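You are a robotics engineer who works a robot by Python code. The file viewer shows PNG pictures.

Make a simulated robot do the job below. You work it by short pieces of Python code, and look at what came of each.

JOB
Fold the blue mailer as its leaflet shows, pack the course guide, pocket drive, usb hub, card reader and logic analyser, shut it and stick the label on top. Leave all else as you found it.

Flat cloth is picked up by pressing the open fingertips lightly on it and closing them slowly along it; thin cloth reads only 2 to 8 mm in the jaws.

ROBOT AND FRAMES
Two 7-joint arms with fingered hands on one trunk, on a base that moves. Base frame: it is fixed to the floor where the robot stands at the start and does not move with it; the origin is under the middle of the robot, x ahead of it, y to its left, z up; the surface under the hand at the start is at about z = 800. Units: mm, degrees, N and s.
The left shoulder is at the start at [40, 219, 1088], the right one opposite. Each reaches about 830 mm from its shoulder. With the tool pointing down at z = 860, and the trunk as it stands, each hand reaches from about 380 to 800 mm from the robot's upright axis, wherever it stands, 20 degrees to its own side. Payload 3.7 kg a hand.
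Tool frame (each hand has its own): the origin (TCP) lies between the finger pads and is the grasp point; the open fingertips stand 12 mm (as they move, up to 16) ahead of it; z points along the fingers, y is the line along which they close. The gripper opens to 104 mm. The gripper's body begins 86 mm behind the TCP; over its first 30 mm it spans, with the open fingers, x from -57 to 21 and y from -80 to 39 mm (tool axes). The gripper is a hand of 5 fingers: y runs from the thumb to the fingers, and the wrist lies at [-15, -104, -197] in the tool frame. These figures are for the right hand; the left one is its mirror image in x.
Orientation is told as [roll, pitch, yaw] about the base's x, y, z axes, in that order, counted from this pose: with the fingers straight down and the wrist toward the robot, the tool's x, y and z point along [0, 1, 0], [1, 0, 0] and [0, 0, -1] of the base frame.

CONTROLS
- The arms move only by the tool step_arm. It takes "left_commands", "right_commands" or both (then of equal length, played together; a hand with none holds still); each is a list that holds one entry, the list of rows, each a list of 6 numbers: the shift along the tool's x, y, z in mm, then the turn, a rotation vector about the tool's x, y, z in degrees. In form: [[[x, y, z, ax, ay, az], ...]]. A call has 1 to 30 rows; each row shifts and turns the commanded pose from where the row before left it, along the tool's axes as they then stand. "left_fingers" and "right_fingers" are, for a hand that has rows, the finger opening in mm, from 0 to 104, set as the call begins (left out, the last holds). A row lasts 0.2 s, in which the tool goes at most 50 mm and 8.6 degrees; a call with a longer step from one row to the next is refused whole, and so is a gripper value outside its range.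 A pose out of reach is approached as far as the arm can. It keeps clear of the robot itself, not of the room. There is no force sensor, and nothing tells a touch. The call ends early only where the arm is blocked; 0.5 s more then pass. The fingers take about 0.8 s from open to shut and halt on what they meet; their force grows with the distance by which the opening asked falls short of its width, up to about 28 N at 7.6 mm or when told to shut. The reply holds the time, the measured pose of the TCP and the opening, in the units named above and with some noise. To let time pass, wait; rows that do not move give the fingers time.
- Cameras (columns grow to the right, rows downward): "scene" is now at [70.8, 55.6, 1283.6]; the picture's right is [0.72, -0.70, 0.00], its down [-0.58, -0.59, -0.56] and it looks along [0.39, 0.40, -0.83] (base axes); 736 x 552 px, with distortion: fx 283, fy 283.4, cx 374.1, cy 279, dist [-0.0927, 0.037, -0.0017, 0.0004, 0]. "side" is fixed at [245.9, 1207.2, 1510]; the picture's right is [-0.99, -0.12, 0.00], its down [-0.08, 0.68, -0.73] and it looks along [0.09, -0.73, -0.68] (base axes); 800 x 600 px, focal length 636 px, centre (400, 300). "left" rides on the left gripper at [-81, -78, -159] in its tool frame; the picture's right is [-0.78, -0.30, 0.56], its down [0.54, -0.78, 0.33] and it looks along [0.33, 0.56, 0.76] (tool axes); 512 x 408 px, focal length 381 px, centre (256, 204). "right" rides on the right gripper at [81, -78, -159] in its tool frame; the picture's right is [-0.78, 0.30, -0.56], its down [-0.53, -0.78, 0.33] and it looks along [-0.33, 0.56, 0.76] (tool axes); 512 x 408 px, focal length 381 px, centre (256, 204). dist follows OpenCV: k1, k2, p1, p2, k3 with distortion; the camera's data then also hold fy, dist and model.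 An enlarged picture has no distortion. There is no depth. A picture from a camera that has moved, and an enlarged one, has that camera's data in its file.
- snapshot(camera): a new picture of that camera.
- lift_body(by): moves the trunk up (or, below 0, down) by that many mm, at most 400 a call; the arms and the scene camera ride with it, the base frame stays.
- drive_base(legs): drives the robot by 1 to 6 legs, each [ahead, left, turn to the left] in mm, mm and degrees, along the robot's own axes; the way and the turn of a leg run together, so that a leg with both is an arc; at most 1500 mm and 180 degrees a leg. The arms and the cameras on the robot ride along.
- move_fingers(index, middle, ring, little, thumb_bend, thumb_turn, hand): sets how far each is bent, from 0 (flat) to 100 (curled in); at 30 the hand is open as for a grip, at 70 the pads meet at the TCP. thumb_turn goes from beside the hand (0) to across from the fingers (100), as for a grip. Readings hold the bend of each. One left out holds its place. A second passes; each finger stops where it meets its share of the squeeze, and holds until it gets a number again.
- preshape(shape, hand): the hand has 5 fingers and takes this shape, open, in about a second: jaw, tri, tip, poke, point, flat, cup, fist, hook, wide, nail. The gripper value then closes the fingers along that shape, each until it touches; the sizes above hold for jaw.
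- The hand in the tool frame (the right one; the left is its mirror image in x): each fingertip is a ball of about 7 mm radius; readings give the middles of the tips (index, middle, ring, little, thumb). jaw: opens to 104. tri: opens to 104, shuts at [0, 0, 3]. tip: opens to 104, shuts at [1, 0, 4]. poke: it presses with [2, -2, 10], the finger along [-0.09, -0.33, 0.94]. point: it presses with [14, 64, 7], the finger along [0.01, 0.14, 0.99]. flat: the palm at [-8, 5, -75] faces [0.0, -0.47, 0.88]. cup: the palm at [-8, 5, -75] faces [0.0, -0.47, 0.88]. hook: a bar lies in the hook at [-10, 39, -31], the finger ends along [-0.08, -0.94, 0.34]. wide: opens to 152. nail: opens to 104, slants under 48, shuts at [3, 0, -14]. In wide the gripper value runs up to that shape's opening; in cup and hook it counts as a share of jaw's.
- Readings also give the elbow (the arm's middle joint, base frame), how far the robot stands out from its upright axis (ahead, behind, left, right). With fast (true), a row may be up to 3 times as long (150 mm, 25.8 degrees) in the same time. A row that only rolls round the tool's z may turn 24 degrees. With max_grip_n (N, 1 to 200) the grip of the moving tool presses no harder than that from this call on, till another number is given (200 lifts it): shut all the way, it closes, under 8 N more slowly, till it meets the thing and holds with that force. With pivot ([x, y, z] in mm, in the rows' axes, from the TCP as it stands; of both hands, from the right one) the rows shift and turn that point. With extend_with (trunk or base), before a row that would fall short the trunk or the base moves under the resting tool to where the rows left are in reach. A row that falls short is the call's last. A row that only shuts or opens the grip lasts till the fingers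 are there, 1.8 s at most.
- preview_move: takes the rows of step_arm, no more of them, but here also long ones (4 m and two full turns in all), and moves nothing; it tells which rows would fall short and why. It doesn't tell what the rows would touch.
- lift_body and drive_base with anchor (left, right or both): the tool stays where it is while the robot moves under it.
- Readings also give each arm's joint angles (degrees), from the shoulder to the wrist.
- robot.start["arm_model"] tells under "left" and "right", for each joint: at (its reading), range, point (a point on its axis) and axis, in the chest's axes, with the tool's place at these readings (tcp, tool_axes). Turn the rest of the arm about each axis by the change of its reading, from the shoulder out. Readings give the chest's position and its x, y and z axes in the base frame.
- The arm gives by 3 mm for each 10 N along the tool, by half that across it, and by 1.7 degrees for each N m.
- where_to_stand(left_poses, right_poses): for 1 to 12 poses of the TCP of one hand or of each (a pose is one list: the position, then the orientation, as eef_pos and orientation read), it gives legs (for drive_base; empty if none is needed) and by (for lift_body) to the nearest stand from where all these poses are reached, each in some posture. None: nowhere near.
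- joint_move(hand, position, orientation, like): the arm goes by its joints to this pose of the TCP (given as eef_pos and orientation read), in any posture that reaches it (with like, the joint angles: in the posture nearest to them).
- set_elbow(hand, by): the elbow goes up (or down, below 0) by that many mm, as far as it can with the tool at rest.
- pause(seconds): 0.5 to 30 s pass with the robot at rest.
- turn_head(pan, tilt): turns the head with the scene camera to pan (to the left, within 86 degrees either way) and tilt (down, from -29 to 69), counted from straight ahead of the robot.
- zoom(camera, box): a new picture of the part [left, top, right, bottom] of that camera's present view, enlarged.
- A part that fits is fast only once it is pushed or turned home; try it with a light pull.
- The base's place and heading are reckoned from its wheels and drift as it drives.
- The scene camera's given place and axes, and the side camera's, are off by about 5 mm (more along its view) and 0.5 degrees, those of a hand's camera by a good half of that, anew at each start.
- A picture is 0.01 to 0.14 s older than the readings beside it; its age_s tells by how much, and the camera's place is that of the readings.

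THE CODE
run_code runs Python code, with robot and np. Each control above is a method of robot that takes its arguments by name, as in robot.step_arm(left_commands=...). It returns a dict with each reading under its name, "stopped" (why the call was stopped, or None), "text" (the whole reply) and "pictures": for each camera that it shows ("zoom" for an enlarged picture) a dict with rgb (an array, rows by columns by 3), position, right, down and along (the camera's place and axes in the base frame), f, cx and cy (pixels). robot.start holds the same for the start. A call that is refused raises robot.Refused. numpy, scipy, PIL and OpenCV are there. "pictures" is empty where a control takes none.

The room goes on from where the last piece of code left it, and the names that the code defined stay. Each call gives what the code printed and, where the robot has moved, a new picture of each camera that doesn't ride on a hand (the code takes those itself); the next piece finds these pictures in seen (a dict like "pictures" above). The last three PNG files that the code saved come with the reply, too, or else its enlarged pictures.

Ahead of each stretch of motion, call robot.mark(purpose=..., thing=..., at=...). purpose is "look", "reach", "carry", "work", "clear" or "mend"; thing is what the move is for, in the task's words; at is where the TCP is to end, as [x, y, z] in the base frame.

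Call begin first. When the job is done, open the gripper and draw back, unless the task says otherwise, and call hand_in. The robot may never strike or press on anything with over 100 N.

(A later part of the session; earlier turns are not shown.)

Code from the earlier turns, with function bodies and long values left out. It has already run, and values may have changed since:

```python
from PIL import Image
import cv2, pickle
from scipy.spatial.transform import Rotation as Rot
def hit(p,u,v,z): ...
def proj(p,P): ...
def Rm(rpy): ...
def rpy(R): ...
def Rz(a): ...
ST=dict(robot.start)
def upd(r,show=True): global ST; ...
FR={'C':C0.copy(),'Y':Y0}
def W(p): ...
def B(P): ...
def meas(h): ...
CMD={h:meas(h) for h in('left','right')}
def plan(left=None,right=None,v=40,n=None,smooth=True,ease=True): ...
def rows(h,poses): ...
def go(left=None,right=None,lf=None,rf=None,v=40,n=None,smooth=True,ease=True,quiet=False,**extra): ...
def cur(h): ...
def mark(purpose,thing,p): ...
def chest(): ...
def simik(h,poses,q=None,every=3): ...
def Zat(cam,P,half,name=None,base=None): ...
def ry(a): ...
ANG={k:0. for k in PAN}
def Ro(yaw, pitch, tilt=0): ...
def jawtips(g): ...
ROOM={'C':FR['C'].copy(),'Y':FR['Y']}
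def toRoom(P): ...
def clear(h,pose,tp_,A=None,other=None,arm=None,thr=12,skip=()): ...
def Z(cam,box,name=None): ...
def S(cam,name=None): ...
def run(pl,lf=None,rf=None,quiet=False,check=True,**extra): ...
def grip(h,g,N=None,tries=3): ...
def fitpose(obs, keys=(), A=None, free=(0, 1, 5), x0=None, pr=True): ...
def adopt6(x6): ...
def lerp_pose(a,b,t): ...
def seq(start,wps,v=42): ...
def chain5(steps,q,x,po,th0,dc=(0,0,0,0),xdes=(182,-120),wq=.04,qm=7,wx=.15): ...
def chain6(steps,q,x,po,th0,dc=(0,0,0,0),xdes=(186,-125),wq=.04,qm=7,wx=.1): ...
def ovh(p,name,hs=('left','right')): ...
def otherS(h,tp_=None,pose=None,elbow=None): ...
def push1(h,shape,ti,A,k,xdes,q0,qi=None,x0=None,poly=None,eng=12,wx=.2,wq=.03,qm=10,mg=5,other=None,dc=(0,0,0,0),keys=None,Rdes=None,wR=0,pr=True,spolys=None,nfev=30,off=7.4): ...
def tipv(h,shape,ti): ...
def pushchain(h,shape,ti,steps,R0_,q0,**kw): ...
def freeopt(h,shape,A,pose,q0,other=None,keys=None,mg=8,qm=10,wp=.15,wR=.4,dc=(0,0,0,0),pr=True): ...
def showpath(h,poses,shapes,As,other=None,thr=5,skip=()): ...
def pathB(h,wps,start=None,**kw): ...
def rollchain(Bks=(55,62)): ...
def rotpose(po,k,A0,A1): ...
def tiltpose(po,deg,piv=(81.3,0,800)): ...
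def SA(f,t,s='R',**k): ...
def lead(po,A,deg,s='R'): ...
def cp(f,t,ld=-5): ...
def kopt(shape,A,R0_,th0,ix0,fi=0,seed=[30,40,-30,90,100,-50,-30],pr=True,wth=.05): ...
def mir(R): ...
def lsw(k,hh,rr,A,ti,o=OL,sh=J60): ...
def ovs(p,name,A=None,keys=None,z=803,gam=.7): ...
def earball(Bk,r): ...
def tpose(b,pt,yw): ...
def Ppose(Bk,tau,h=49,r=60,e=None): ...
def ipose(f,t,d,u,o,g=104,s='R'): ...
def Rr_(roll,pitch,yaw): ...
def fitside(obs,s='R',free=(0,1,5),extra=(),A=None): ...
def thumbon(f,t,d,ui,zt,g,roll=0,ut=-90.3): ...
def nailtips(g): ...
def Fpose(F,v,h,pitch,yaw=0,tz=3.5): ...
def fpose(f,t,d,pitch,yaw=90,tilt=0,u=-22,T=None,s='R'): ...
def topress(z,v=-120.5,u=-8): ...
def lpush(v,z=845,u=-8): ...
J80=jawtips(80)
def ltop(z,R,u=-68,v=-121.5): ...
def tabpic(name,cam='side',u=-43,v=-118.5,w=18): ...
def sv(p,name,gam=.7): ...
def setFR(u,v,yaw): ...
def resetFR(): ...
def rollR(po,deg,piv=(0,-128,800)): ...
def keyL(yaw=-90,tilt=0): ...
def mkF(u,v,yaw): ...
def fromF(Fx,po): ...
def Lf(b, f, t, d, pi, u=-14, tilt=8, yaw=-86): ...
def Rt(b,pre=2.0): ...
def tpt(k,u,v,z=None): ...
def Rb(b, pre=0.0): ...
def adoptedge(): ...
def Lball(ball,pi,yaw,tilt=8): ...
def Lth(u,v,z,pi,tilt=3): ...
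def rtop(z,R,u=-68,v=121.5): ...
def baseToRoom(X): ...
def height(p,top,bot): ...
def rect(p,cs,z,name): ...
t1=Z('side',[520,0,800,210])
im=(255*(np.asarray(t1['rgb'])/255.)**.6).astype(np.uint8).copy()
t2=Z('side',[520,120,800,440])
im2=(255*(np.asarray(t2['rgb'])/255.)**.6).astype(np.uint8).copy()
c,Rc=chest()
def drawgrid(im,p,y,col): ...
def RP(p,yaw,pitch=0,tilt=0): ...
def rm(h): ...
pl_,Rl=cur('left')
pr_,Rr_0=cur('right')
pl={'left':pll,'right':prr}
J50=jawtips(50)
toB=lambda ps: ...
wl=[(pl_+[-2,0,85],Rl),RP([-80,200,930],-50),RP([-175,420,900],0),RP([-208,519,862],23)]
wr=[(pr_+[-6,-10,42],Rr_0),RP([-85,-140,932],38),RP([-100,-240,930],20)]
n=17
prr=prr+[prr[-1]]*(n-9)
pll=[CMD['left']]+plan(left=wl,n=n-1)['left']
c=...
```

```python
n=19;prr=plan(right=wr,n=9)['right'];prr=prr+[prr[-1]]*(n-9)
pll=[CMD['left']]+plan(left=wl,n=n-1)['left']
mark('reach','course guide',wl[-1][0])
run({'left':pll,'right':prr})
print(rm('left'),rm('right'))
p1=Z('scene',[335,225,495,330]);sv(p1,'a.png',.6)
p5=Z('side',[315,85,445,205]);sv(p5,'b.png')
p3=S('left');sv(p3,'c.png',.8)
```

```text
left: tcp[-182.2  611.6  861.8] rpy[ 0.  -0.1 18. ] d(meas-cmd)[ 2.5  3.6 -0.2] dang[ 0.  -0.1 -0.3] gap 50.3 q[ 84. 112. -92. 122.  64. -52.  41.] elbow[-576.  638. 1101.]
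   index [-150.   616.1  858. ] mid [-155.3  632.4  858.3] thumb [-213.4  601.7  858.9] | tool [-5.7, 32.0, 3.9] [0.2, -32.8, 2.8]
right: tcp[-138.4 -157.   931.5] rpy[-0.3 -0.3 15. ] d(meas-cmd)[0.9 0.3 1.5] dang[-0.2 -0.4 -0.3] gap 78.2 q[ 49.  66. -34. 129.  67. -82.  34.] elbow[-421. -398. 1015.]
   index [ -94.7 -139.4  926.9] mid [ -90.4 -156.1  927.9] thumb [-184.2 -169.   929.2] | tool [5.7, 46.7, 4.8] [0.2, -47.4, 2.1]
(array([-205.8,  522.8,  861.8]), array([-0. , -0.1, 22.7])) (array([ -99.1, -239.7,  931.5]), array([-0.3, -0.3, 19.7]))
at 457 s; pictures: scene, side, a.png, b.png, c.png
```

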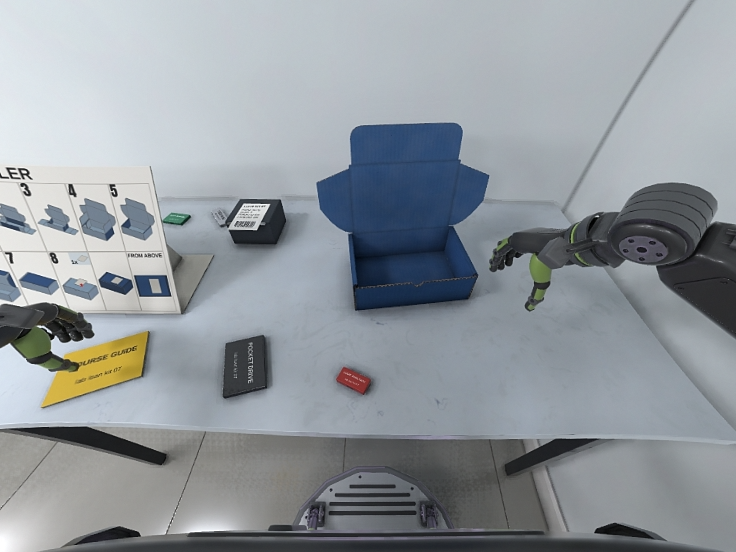

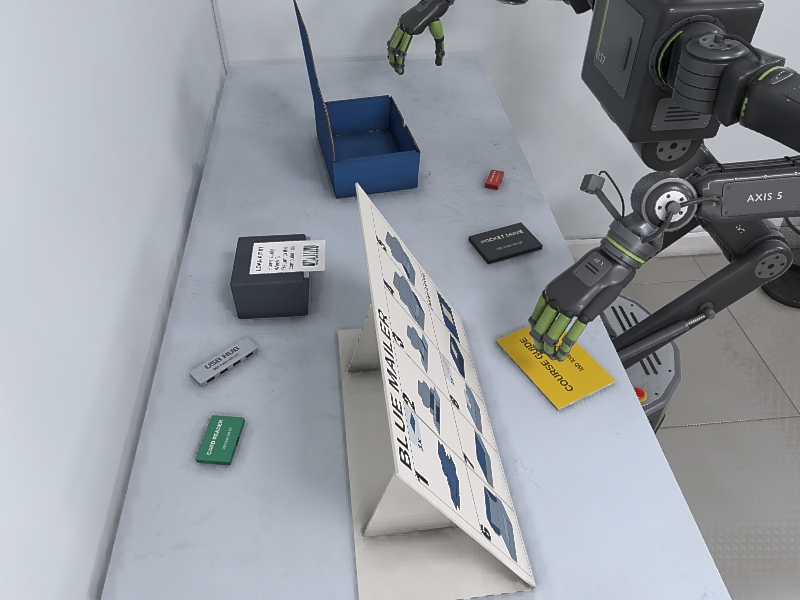

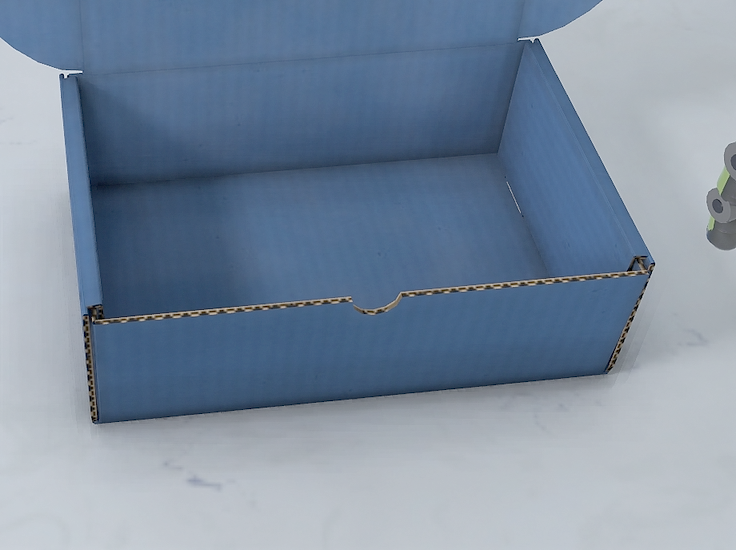

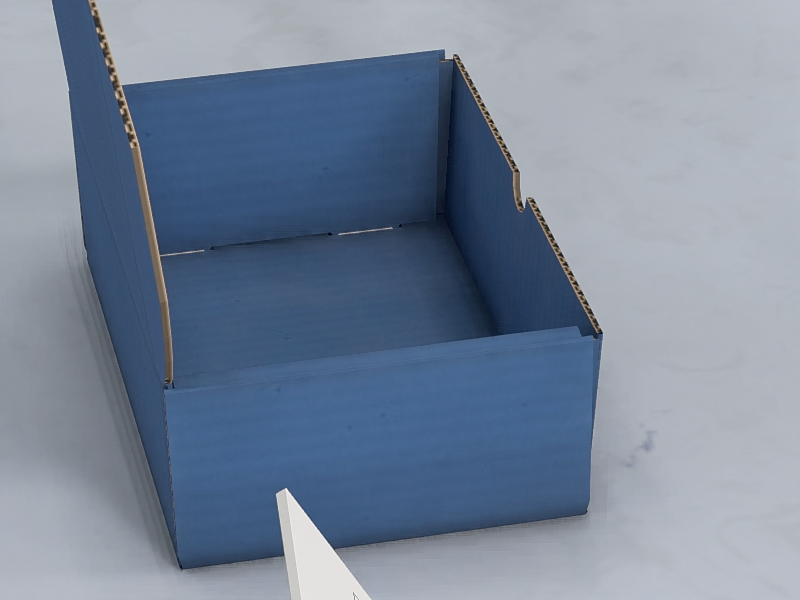

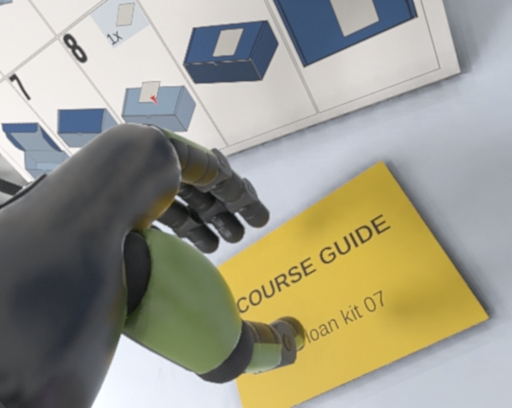

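```python
obs=[(p1,(94,322),'F',(-160,123.5,801.5)),(p1,(648,272),'F',(-160,-123.5,801.5)),(p1,(95,421),'oL',(-82.8,126.5,801.5)),(p1,(610,371),'oR',(-82.8,-126.5,801.5)),(p1,(652,265),'oR',(-82.8,-205,801.5)),(p1,(86,317),'oL',(-82.8,205,801.5)),(p1,(61,75),'oL',(82.8,205,800.5)),(p1,(538,39),'oR',(82.8,-205,800.5)),
(p5,(181,568),'oL',(82.8,126.5,800.)),(p5,(588,513),'oL',(-82.8,126.5,800.)),(p5,(163,390),'oL',(82.8,205,800.)),(p5,(592,338),'oL',(-82.8,205,800.)),(p5,(455,56),'F',(-160,-123.5,801.5))]
x6,A,_=fitpose(obs,keys=('F',),free=(0,1,5));adopt6(x6);ANG.update(F=A['F'])
print(toRoom([[0,0,800]]),FR['Y']-ROOM['Y'])
for c in [(383,161),(489,318)]: print('guide corner by hand cam',baseToRoom(hit(p3,*c,805.3)))
pr=S('right');sv(pr,'a.png',.6)
p=Zat('scene',W([-78,122,882]),14);sv(p,'b.png');p=Zat('scene',W([-78,-122,882]),14);sv(p,'c.png')
```

```text
pose [ 8.3 -0.7  0.   0.   0.   3.3] {'F': 85.5} res [-0.3  0.3  1.6 -0.2 -0.4  1.5  0.1  1.3  0.7 -0.8 -0.3 -0.8 -0.5 -0.3  1.  -0.4 -1.1  1.5  0.2  0.9  0.2  2.   0.1  1.  -0.7 -1.5]
FR {'C': array([463.4,  38.5,   0. ]), 'Y': np.float64(20.878190976107216)}
[[ 34.3 -71.8 800. ]] 7.984855580856973
guide corner by hand cam [[-132.8  471.   805.3]]
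guide corner by hand cam [[-227.5  431.1  805.3]]
at 457 s; pictures: a.png, b.png, c.png
```

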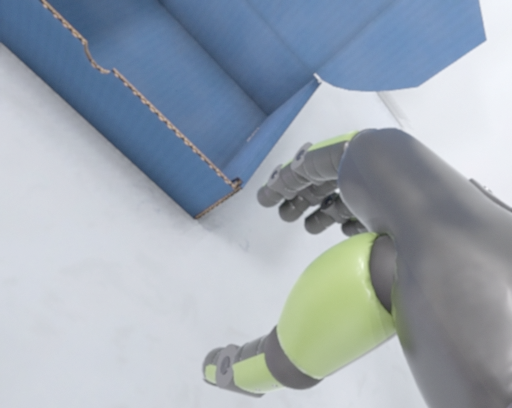

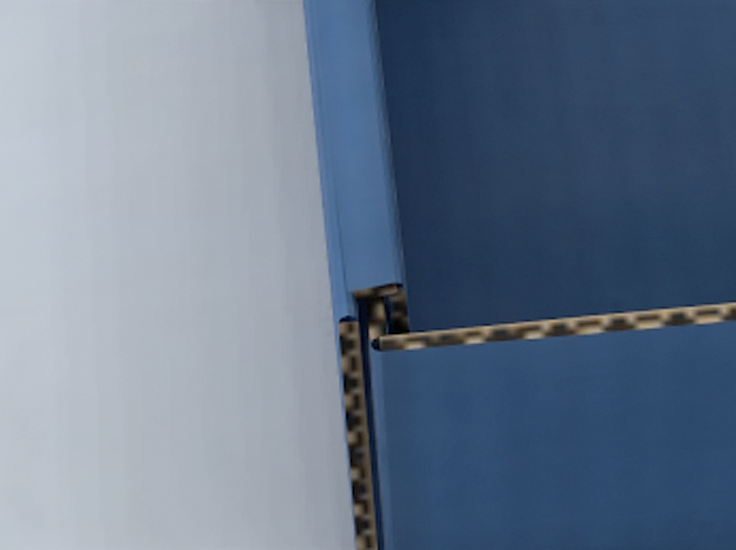

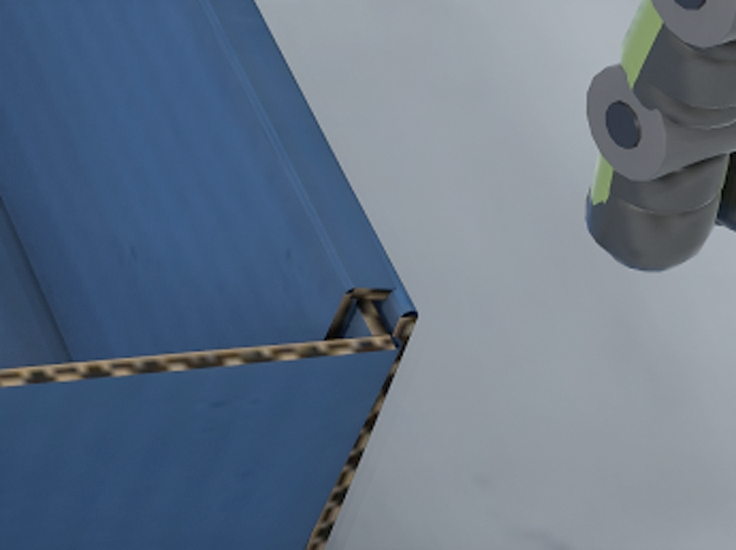

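```python
mark('reach','course guide',RP([-209,519.6,809],23)[0])
r=upd(robot.preshape(shape='wide',hand='left'));print(ST['left_fingertips'],ST['left_finger_gap'])
go(left=[RP([-210.5,517,820],23)],lf=120,v=20,quiet=True)
print(rm('left'),ST['left_fingertips'],ST['left_finger_gap'])
def rtips(h):
    p,R=meas(h);return baseToRoom(p+np.array(ST[h+'_fingertips'])@R.T)
T=rtips('left');print(T,(T-[-209,519.6,0])@Rz(23))
p=S('left');sv(p,'a.png',.8)
p=Z('side',[485,285,635,415]);sv(p,'b.png',.8)
```

```text
[[-5.8, 80.9, -13.1], [11.7, 82.3, -12.0], [28.4, 80.1, -14.8], [44.9, 71.3, -31.9], [2.0, -82.6, -13.2]] 147.7
(array([-208.8,  518.4,  819.1]), array([-0.2,  0. , 22.6])) [[-5.9, 63.8, -1.3], [11.0, 65.0, -0.3], [27.7, 68.5, -3.8], [41.5, 62.6, -21.6], [-0.2, -67.0, -3.1]] 118.7
[[-147.6  537.5  820.4]
 [-153.   553.6  819.4]
 [-156.2  570.4  822.8]
 [-167.   580.9  840.6]
 [-270.6  492.5  822.2]] [[ 63.5  -7.5 820.4]
 [ 64.8   9.4 819.4]
 [ 68.4  26.1 822.8]
 [ 62.6  40.  840.6]
 [-67.3  -0.9 822.2]]
at 459 s; pictures: scene, side, a.png, b.png
```

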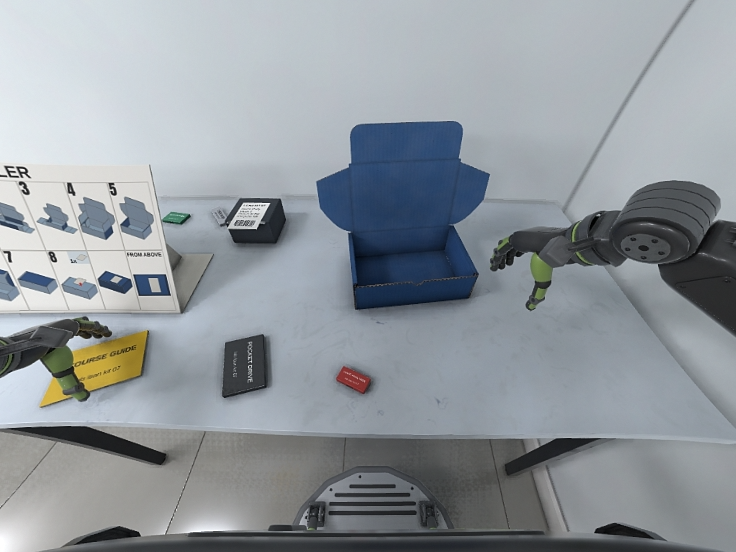

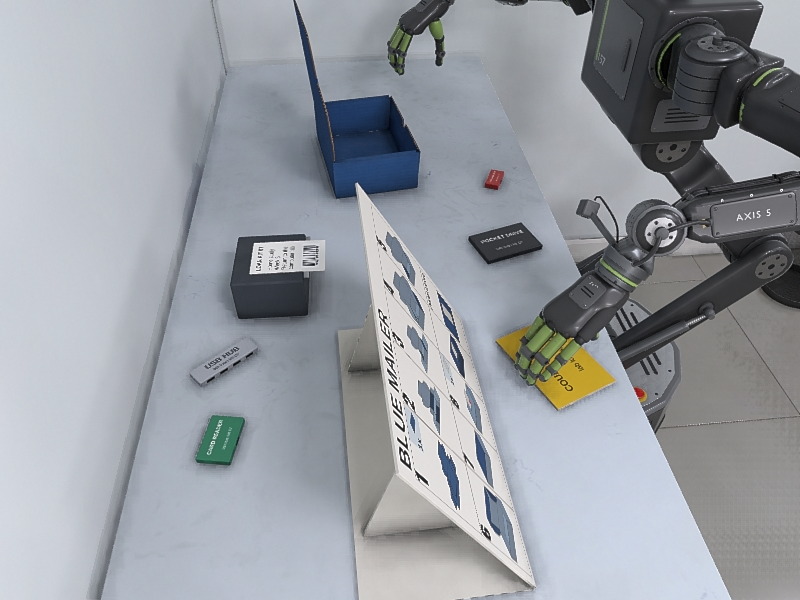

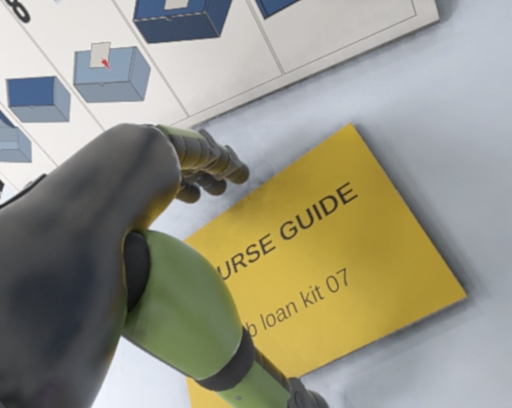

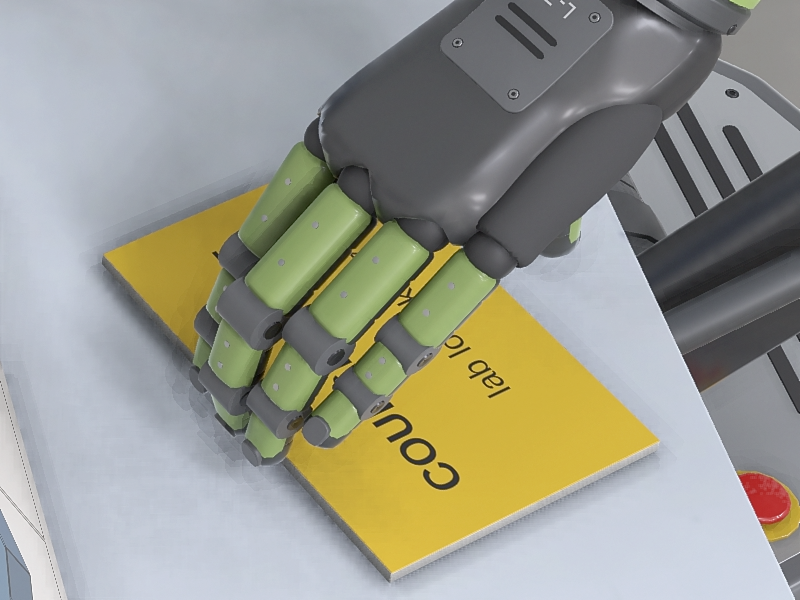

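```python
gp=np.array([-209.3,517.8,809.6])
go(left=[RP(gp,23,-0.7)],lf=114,v=8,quiet=True)
T=rtips('left');print((T-[-209,519.6,0])@Rz(23))
grip('left',99,200)
T=rtips('left');print((T-[-209,519.6,0])@Rz(23),rm('left'))
p=Zat('left',W(RP([-161,540,805],0)[0]),70);sv(p,'a.png',.7)
p=Zat('scene',W(RP([-257,499,805],0)[0]),22);sv(p,'b.png',.7)
p=Zat('side',W(RP([-161,540,805],0)[0]),30);sv(p,'c.png',.7)
```

```text
[[ 63.3  -5.5 809.1]
 [ 63.9  12.  808.2]
 [ 65.1  27.4 812.7]
 [ 61.1  43.2 832.1]
 [-64.1  -0.1 809.7]]
left gap 98.3 t 461.1 [[-6.2, 56.6, 4.1], [11.0, 56.5, 4.5], [26.9, 49.6, 0.3], [42.8, 50.6, -16.4], [0.7, -57.9, 2.0]]
[[ 56.7  -5.5 808.2]
 [ 56.6  11.7 807.8]
 [ 49.5  27.6 811.8]
 [ 50.2  43.5 828.5]
 [-57.8   1.  808.7]] (array([-209.2,  520.1,  811.5]), array([-0.2, -0.8, 23.2]))
at 461 s; pictures: scene, side, a.png, b.png, c.png
```

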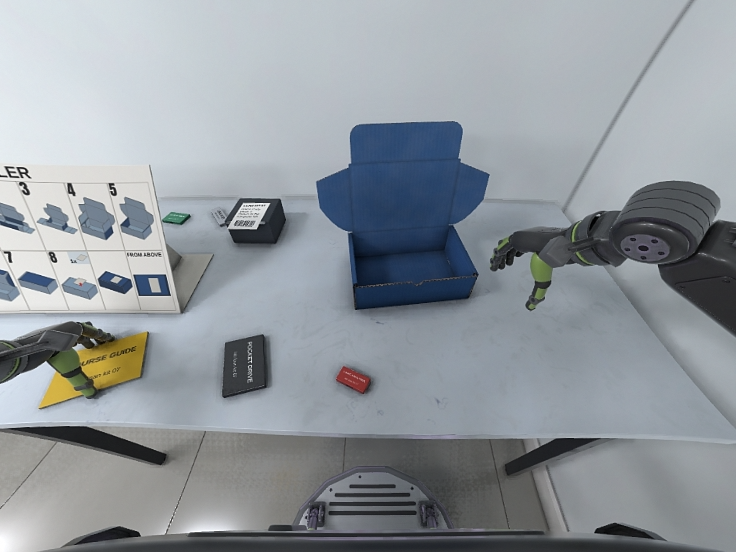

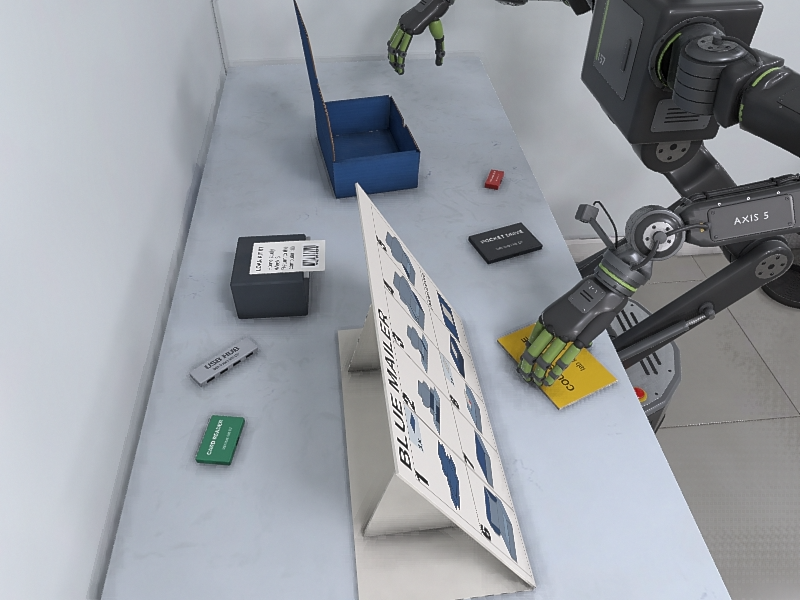

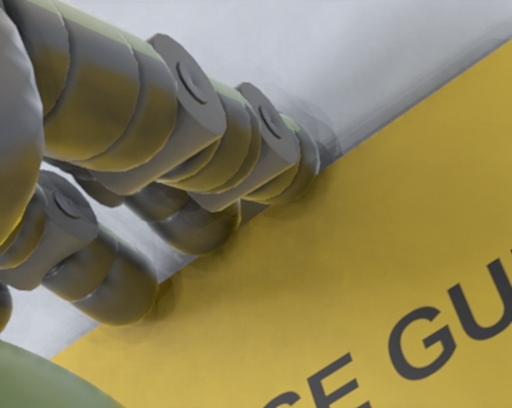

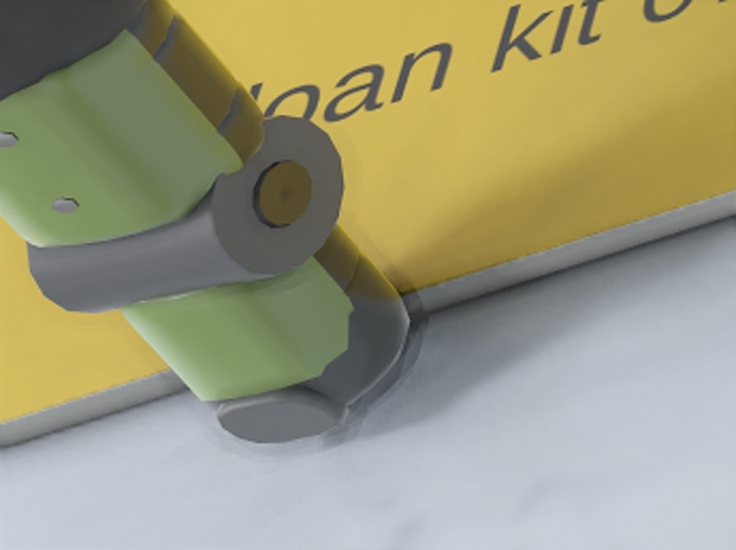

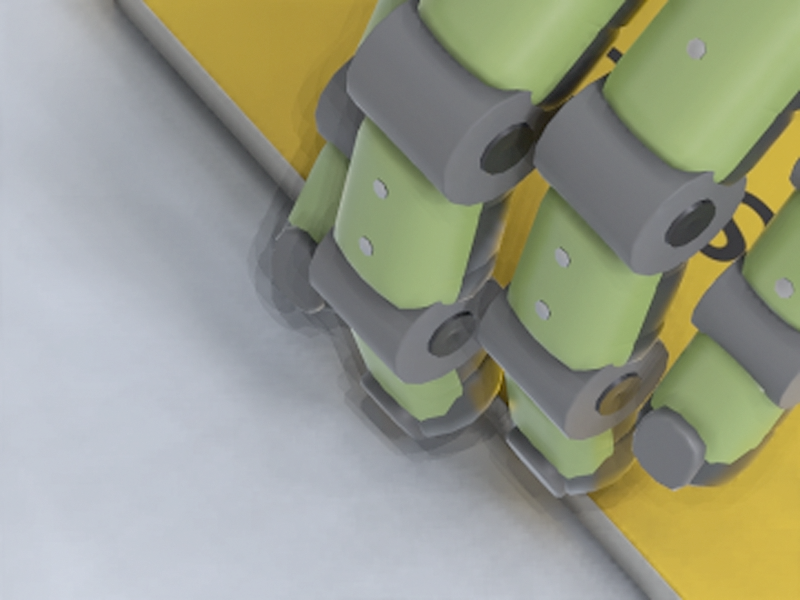

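```python
gb=(np.array([0,15,816.]),Ro(0,-0.7,0))
mark('carry','course guide',gb[0])
go(left=[RP(gp+[0,0,16],23,-0.7)],v=7,quiet=True)
T=rtips('left');print((T-[-209,519.6,0])@Rz(23),ST['left_finger_gap'])
p=S('left');sv(p,'a.png',.8)
p=Z('side',[485,285,635,415]);sv(p,'b.png',.8)
p=Zat('scene',W(RP([-235,509,815],0)[0]),60);sv(p,'c.png',.7)
```

```text
[[ 48.5  -5.8 821.2]
 [ 53.6  11.5 821.4]
 [ 54.5  27.  825.6]
 [ 50.8  41.7 844.6]
 [-59.6   0.2 823.1]] 96.5
at 462 s; pictures: scene, side, a.png, b.png, c.png
```

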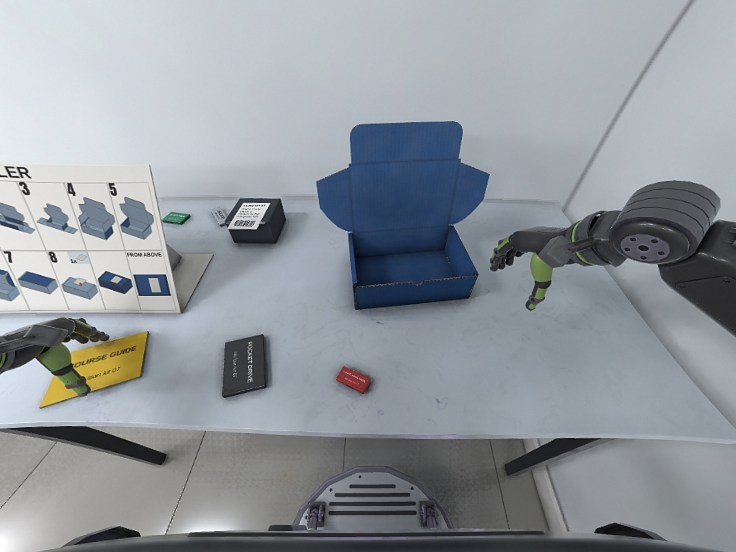

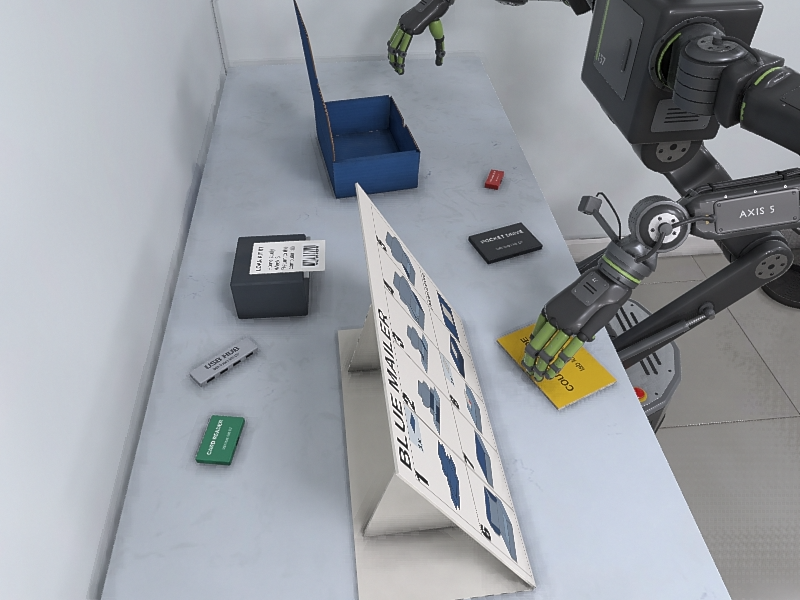

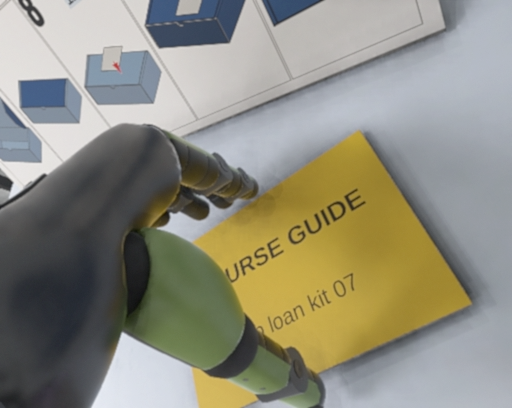

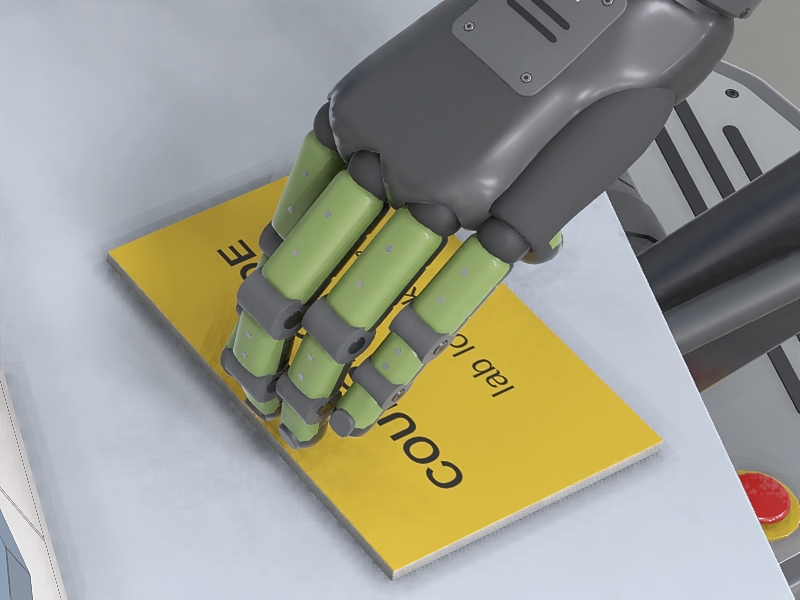

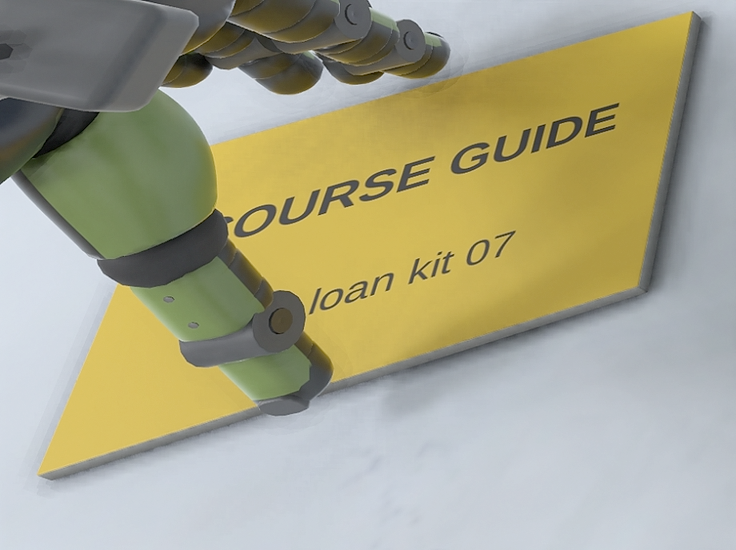

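```python
def edgepts(p,segs,n=12):
    g=cv2.GaussianBlur(np.asarray(p['rgb']).astype(np.float32).mean(2),(0,0),1.0);out=[]
    for a,b in segs:
        t=np.linspace(0,1,200);xy=np.array(a)+(np.array(b)-np.array(a))*t[:,None]
        v=cv2.remap(g,xy[:,:1].astype(np.float32),xy[:,1:].astype(np.float32),cv2.INTER_LINEAR)[:,0];k=np.argmax(np.abs(np.gradient(v)));out.append(xy[k])
    return out
e1=Z('side',[540,230,700,440]);im=np.asarray(e1['rgb']).copy()
for u,col in[(-311,(255,0,0))]:
    a=proj(e1,[Rz(ROOM['Y'])@[u,v,800]+ROOM['C'] for v in (250,700)]);cv2.line(im,tuple(a[0].astype(int)),tuple(a[1].astype(int)),col,1)
Image.fromarray(im).save('a.png')
e2=Z('scene',[0,345,160,465]);im=np.asarray(e2['rgb']).copy()
a=proj(e2,[Rz(ROOM['Y'])@[-311,v,800]+ROOM['C'] for v in (350,700)]);cv2.line(im,tuple(a[0].astype(int)),tuple(a[1].astype(int)),(255,0,0),1)
Image.fromarray(im).save('b.png')
p=S('left')
for c in [(360,131),(472,303)]: print('guide corner by hand cam',baseToRoom(hit(p,*c,805.3)))
wd=[RP([-211,519,815.5],23,-1.2),RP([-232,519,815.5],50,-1.2),RP([-258,519,815.5],78,-1.2),RP([-280,519,815.5],90,-1.2),RP([-329,519,803],90)]
pl=plan(left=wd,v=25);simik('left',pl['left']);print(robot.preview_move(left_commands=[rows('left',pl['left'])])['text'][:300])
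```

```text
guide corner by hand cam [[-134.8  469.6  805.3]]
guide corner by hand cam [[-229.3  430.   805.3]]
0 tcp [-161.  619.  816.] err 0 m 23 [ 74. 111. -95. 121.  53. -40.  51.] elb [-536.  670. 1115.] wr [-269.  605. 1011.]
3 tcp [-171.  621.  815.] err 0 m 19 [ 60. 111. -86. 125.  43. -46.  75.] elb [-525.  669. 1137.] wr [-274.  584. 1010.]
6 tcp [-181.  622.  815.] err 0 m 15 [ 53. 109. -80. 129.  40. -57.  93.] elb [-511.  670. 1144.] wr [-272.  562. 1010.]
9 tcp [-192.  624.  815.] err 0 m 14 [ 49. 107. -75. 130.  41. -69. 106.] elb [-496.  671. 1142.] wr [-267.  543. 1010.]
12 tcp [-206.  625.  815.] err 0 m 13 [ 45. 105. -71. 131.  44. -79. 117.] elb [-482.  672. 1138.] wr [-259.  530. 1010.]
15 tcp [-230.  629.  815.] err 0 m 12 [ 40. 104. -66. 132.  49. -86. 129.] elb [-477.  672. 1142.] wr [-260.  523. 1010.]
18 tcp [-278.  636.  803.] err 0 m 7 [ 42. 112. -77. 137.  45. -78. 133.] elb [-509.  665. 1169.] wr [-307.  534. 1000.]
every row is in reach
left fingertips at the last pose, as now bent (base frame): [[-29.0, 587.0, 797.0], [-47.0, 587.0, 798.0], [-63.0, 584.0, 802.0], [-77.0, 578.0, 820.0], [-11.0, 479.0, 800.0]]
at 462 s; pictures: scene, side, a.png, b.png
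```

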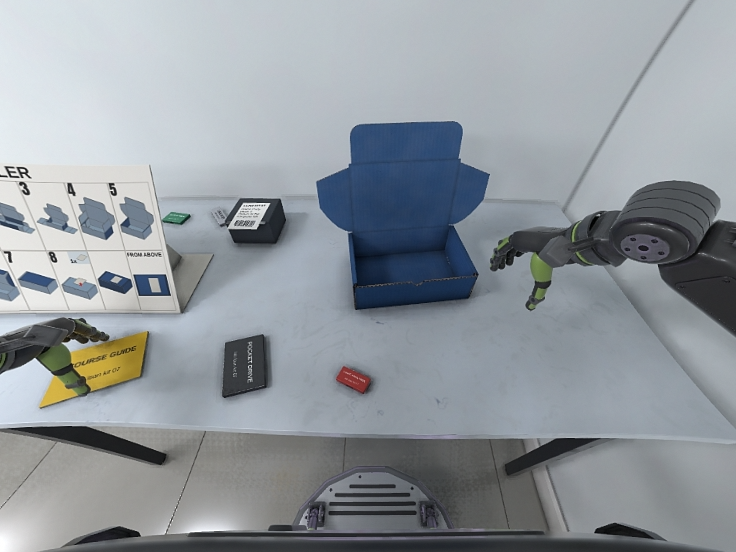

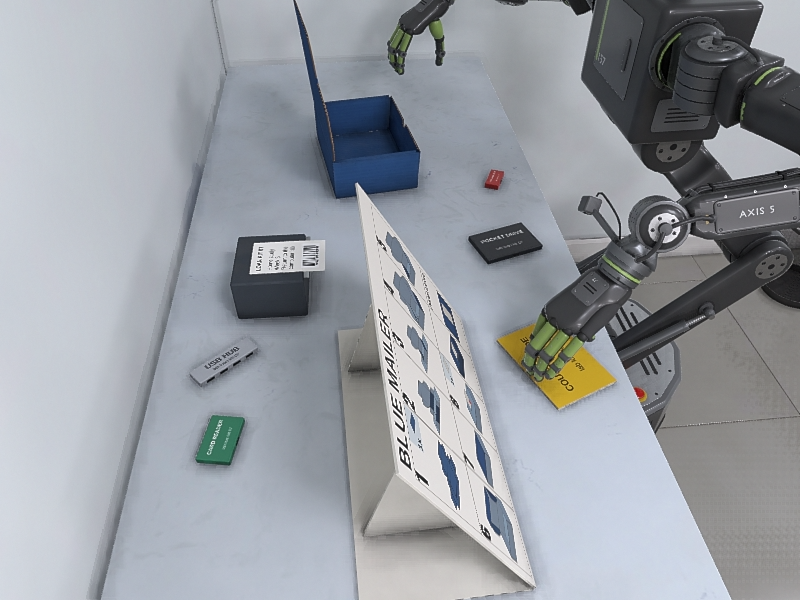

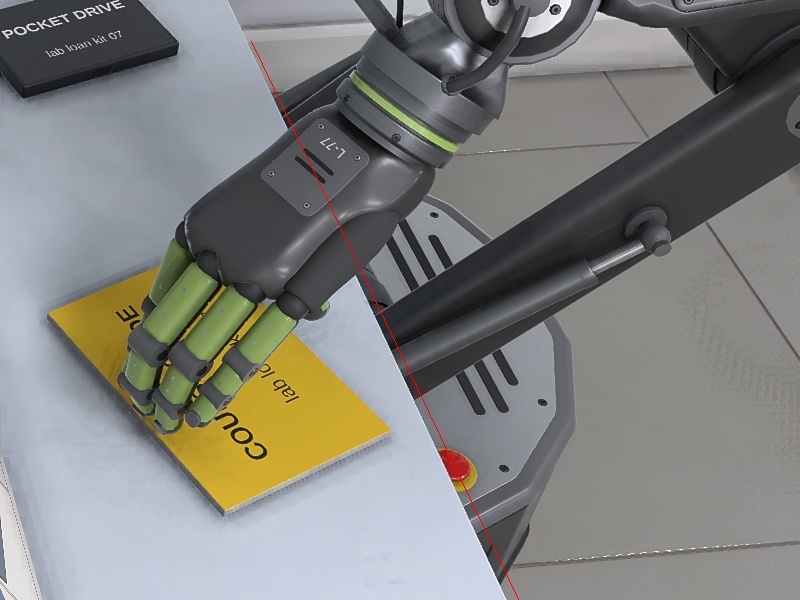

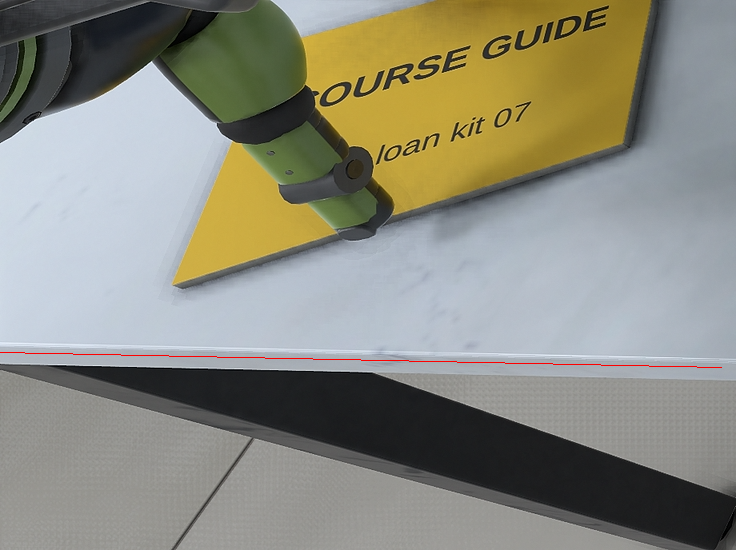

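```python
gc=np.array([-210.6,518.,0]);off=lambda y:Rz(y)@np.array([0,-5.,0])
def GP(c,y,z,pi=-1.2): return RP(np.array([c[0],c[1],z])+off(y)-[1.0,1.5,0],y,pi)
mark('reach','course guide (cover)',GP(gc,22.7,815.3)[0])
go(left=[GP(gc,22.7,822),GP(gc,22.7,815.3)],lf=70,n=4,quiet=True);print(rm('left'),rtips('left'))
wd=[GP((-228,524),45,815.3),GP((-252,533),70,815.3),GP((-283,545),90,815.3)]
mark('carry','course guide (to the table edge)',wd[-1][0])
go(left=wd,v=30,quiet=True);print(rm('left'),rtips('left'),np.round(ST['left_joint angles']))
e1=Z('side',[520,290,700,440]);sv(e1,'a.png',.8)
e2=Z('scene',[0,350,160,470]);sv(e2,'b.png',.8)
p=S('left');sv(p,'c.png',.8)
```

```text
(array([-210.3,  512.8,  816.9]), array([ 0. , -1.2, 22.6])) [[-169.5  524.1  812.9]
 [-175.4  539.4  813.6]
 [-181.9  553.4  818.8]
 [-187.9  569.1  831.5]
 [-250.3  497.4  812.9]]
(array([-279.1,  547.2,  813.6]), array([ 0.2, -1.3, 90. ])) [[-272.4  589.1  810.7]
 [-290.2  589.7  810.4]
 [-305.6  589.   815.6]
 [-322.3  589.5  828.4]
 [-278.6  504.1  809.3]] [  85.  105. -103.  128.   45.  -92.  117.]
at 467 s; pictures: scene, side, a.png, b.png, c.png
```

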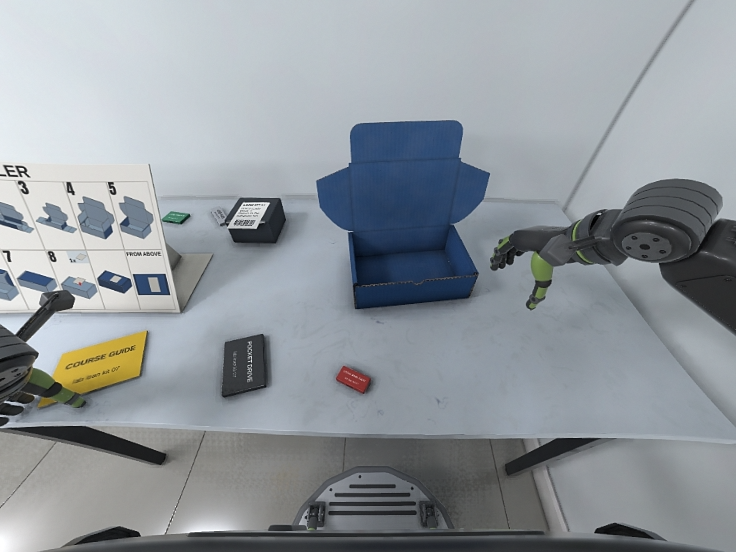

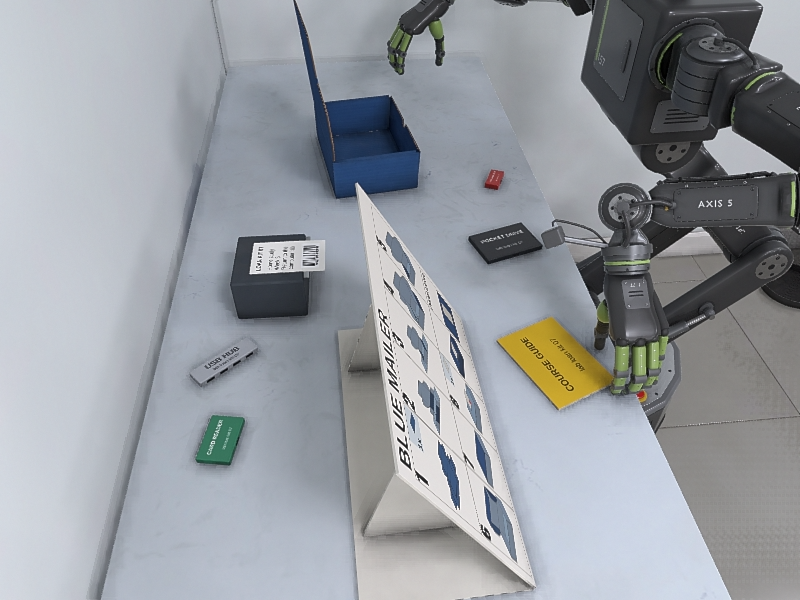

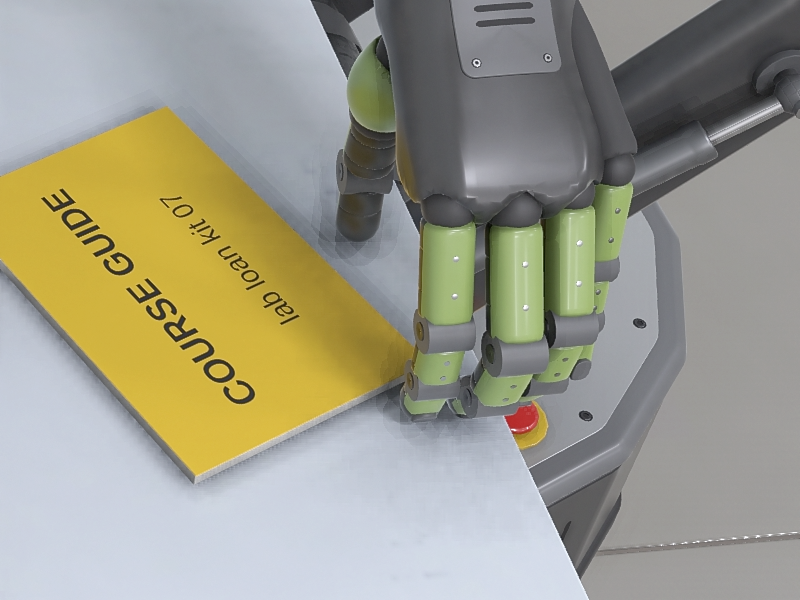

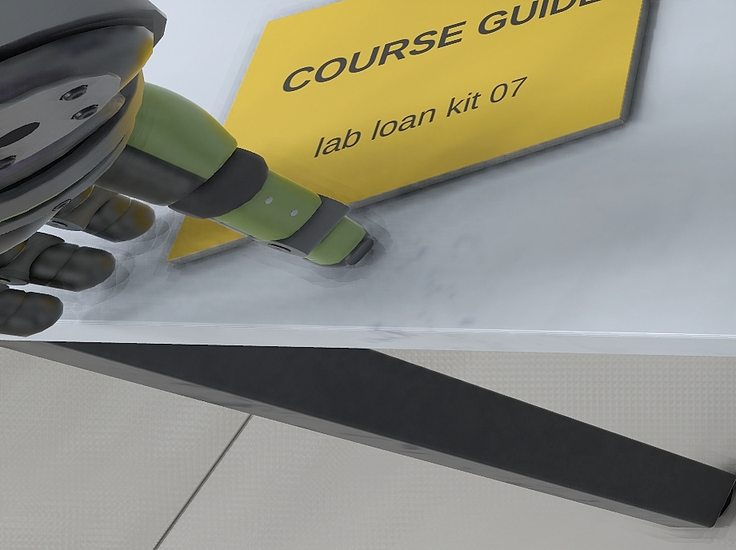

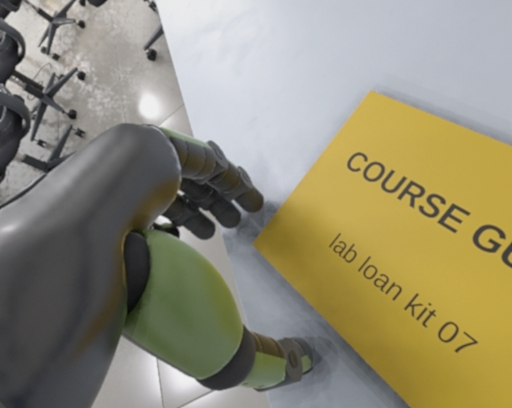

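```python
for c in [(372,91),(254,243)]: print('guide corner by hand cam',baseToRoom(hit(p,*c,805.3)))
mark('mend','course guide',GP(gc,22.7,810.3)[0])
go(left=[GP((-275,542),86,826),GP((-235,526),48,829),GP(gc,22.7,826)],lf=117,v=44,quiet=True)
T=rtips('left');print((T-gc)@Rz(22.7),ST['left_finger_gap'])
go(left=[GP(gc,22.7,810.2,-0.8)],v=9,quiet=True)
grip('left',101.5)
T=rtips('left');print((T-gc)@Rz(22.7),rm('left'))
p=S('left');sv(p,'c.png',.8)
```

```text
guide corner by hand cam [[-187.9  605.7  805.3]]
guide corner by hand cam [[-282.5  566.1  805.3]]
[[ 63.4 -10.8 827.4]
 [ 64.1   7.  826.6]
 [ 65.5  23.  830.7]
 [ 62.   39.1 849.8]
 [-67.1  -4.3 826.6]] 117.8
left gap 98.7 t 471.5 [[-6.2, 57.1, 2.9], [10.7, 59.0, 4.6], [27.1, 52.7, 0.9], [43.5, 52.0, -16.9], [-0.2, -55.9, 2.8]]
[[ 55.5 -10.4 810. ]
 [ 57.4   6.5 808.3]
 [ 51.1  22.9 811.9]
 [ 50.2  39.4 829.6]
 [-57.5  -4.2 808.3]] (array([-210.5,  513.6,  812. ]), array([-0.1, -0.9, 22.6]))
at 471 s; pictures: scene, side, c.png
```

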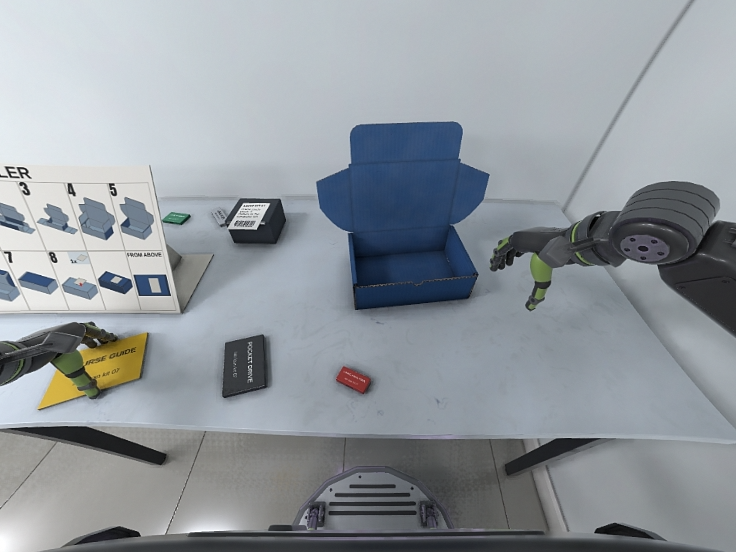

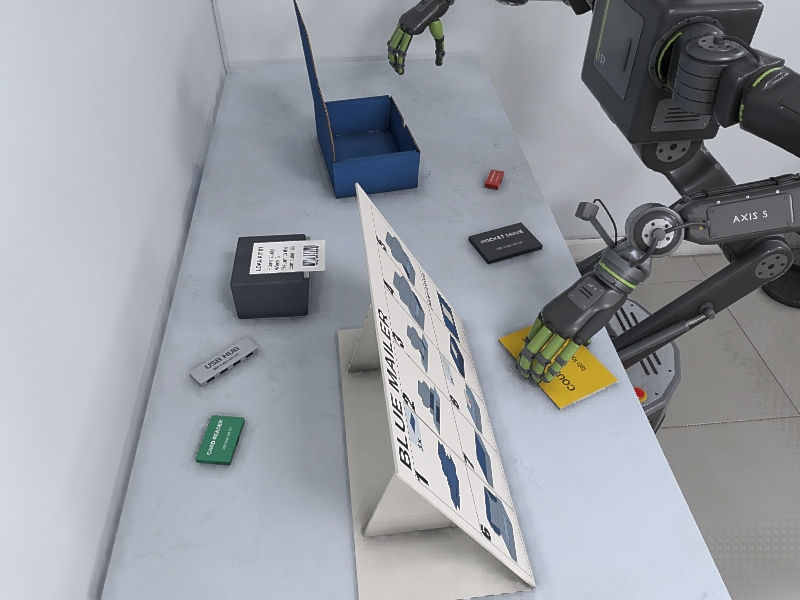

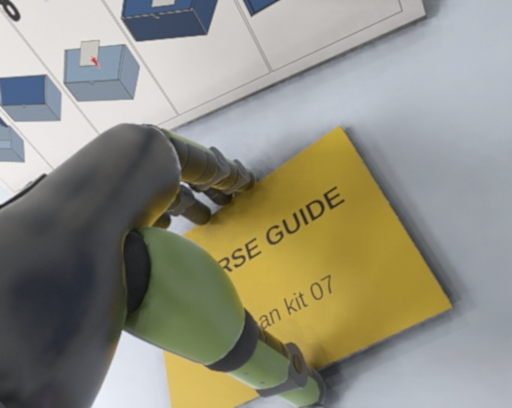

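```python
wd=[GP((-224,523),45,809.7,-0.8),GP((-243,532),70,809.9,-0.8),GP((-262,542),90,810.2,-0.8)]
mark('carry','course guide (to the table edge)',GP((-284,545),90,810)[0])
go(left=wd,v=28,quiet=True);print(rm('left'),rtips('left'),np.round(ST['left_joint angles']))
e1=Z('side',[520,290,700,440]);sv(e1,'a.png',.8)
e2=Z('scene',[0,340,173,470]);sv(e2,'b.png',.8)
p=S('left');sv(p,'c.png',.8)
```

```text
(array([-257.3,  541. ,  810.3]), array([-0.1, -1.2, 90. ])) [[-251.1  597.3  807.6]
 [-268.   600.1  806.9]
 [-284.4  593.7  810.5]
 [-300.8  592.7  828.2]
 [-258.   482.5  807.3]] [  86.  101. -104.  125.   46.  -93.  118.]
at 475 s; pictures: scene, side, a.png, b.png, c.png
```

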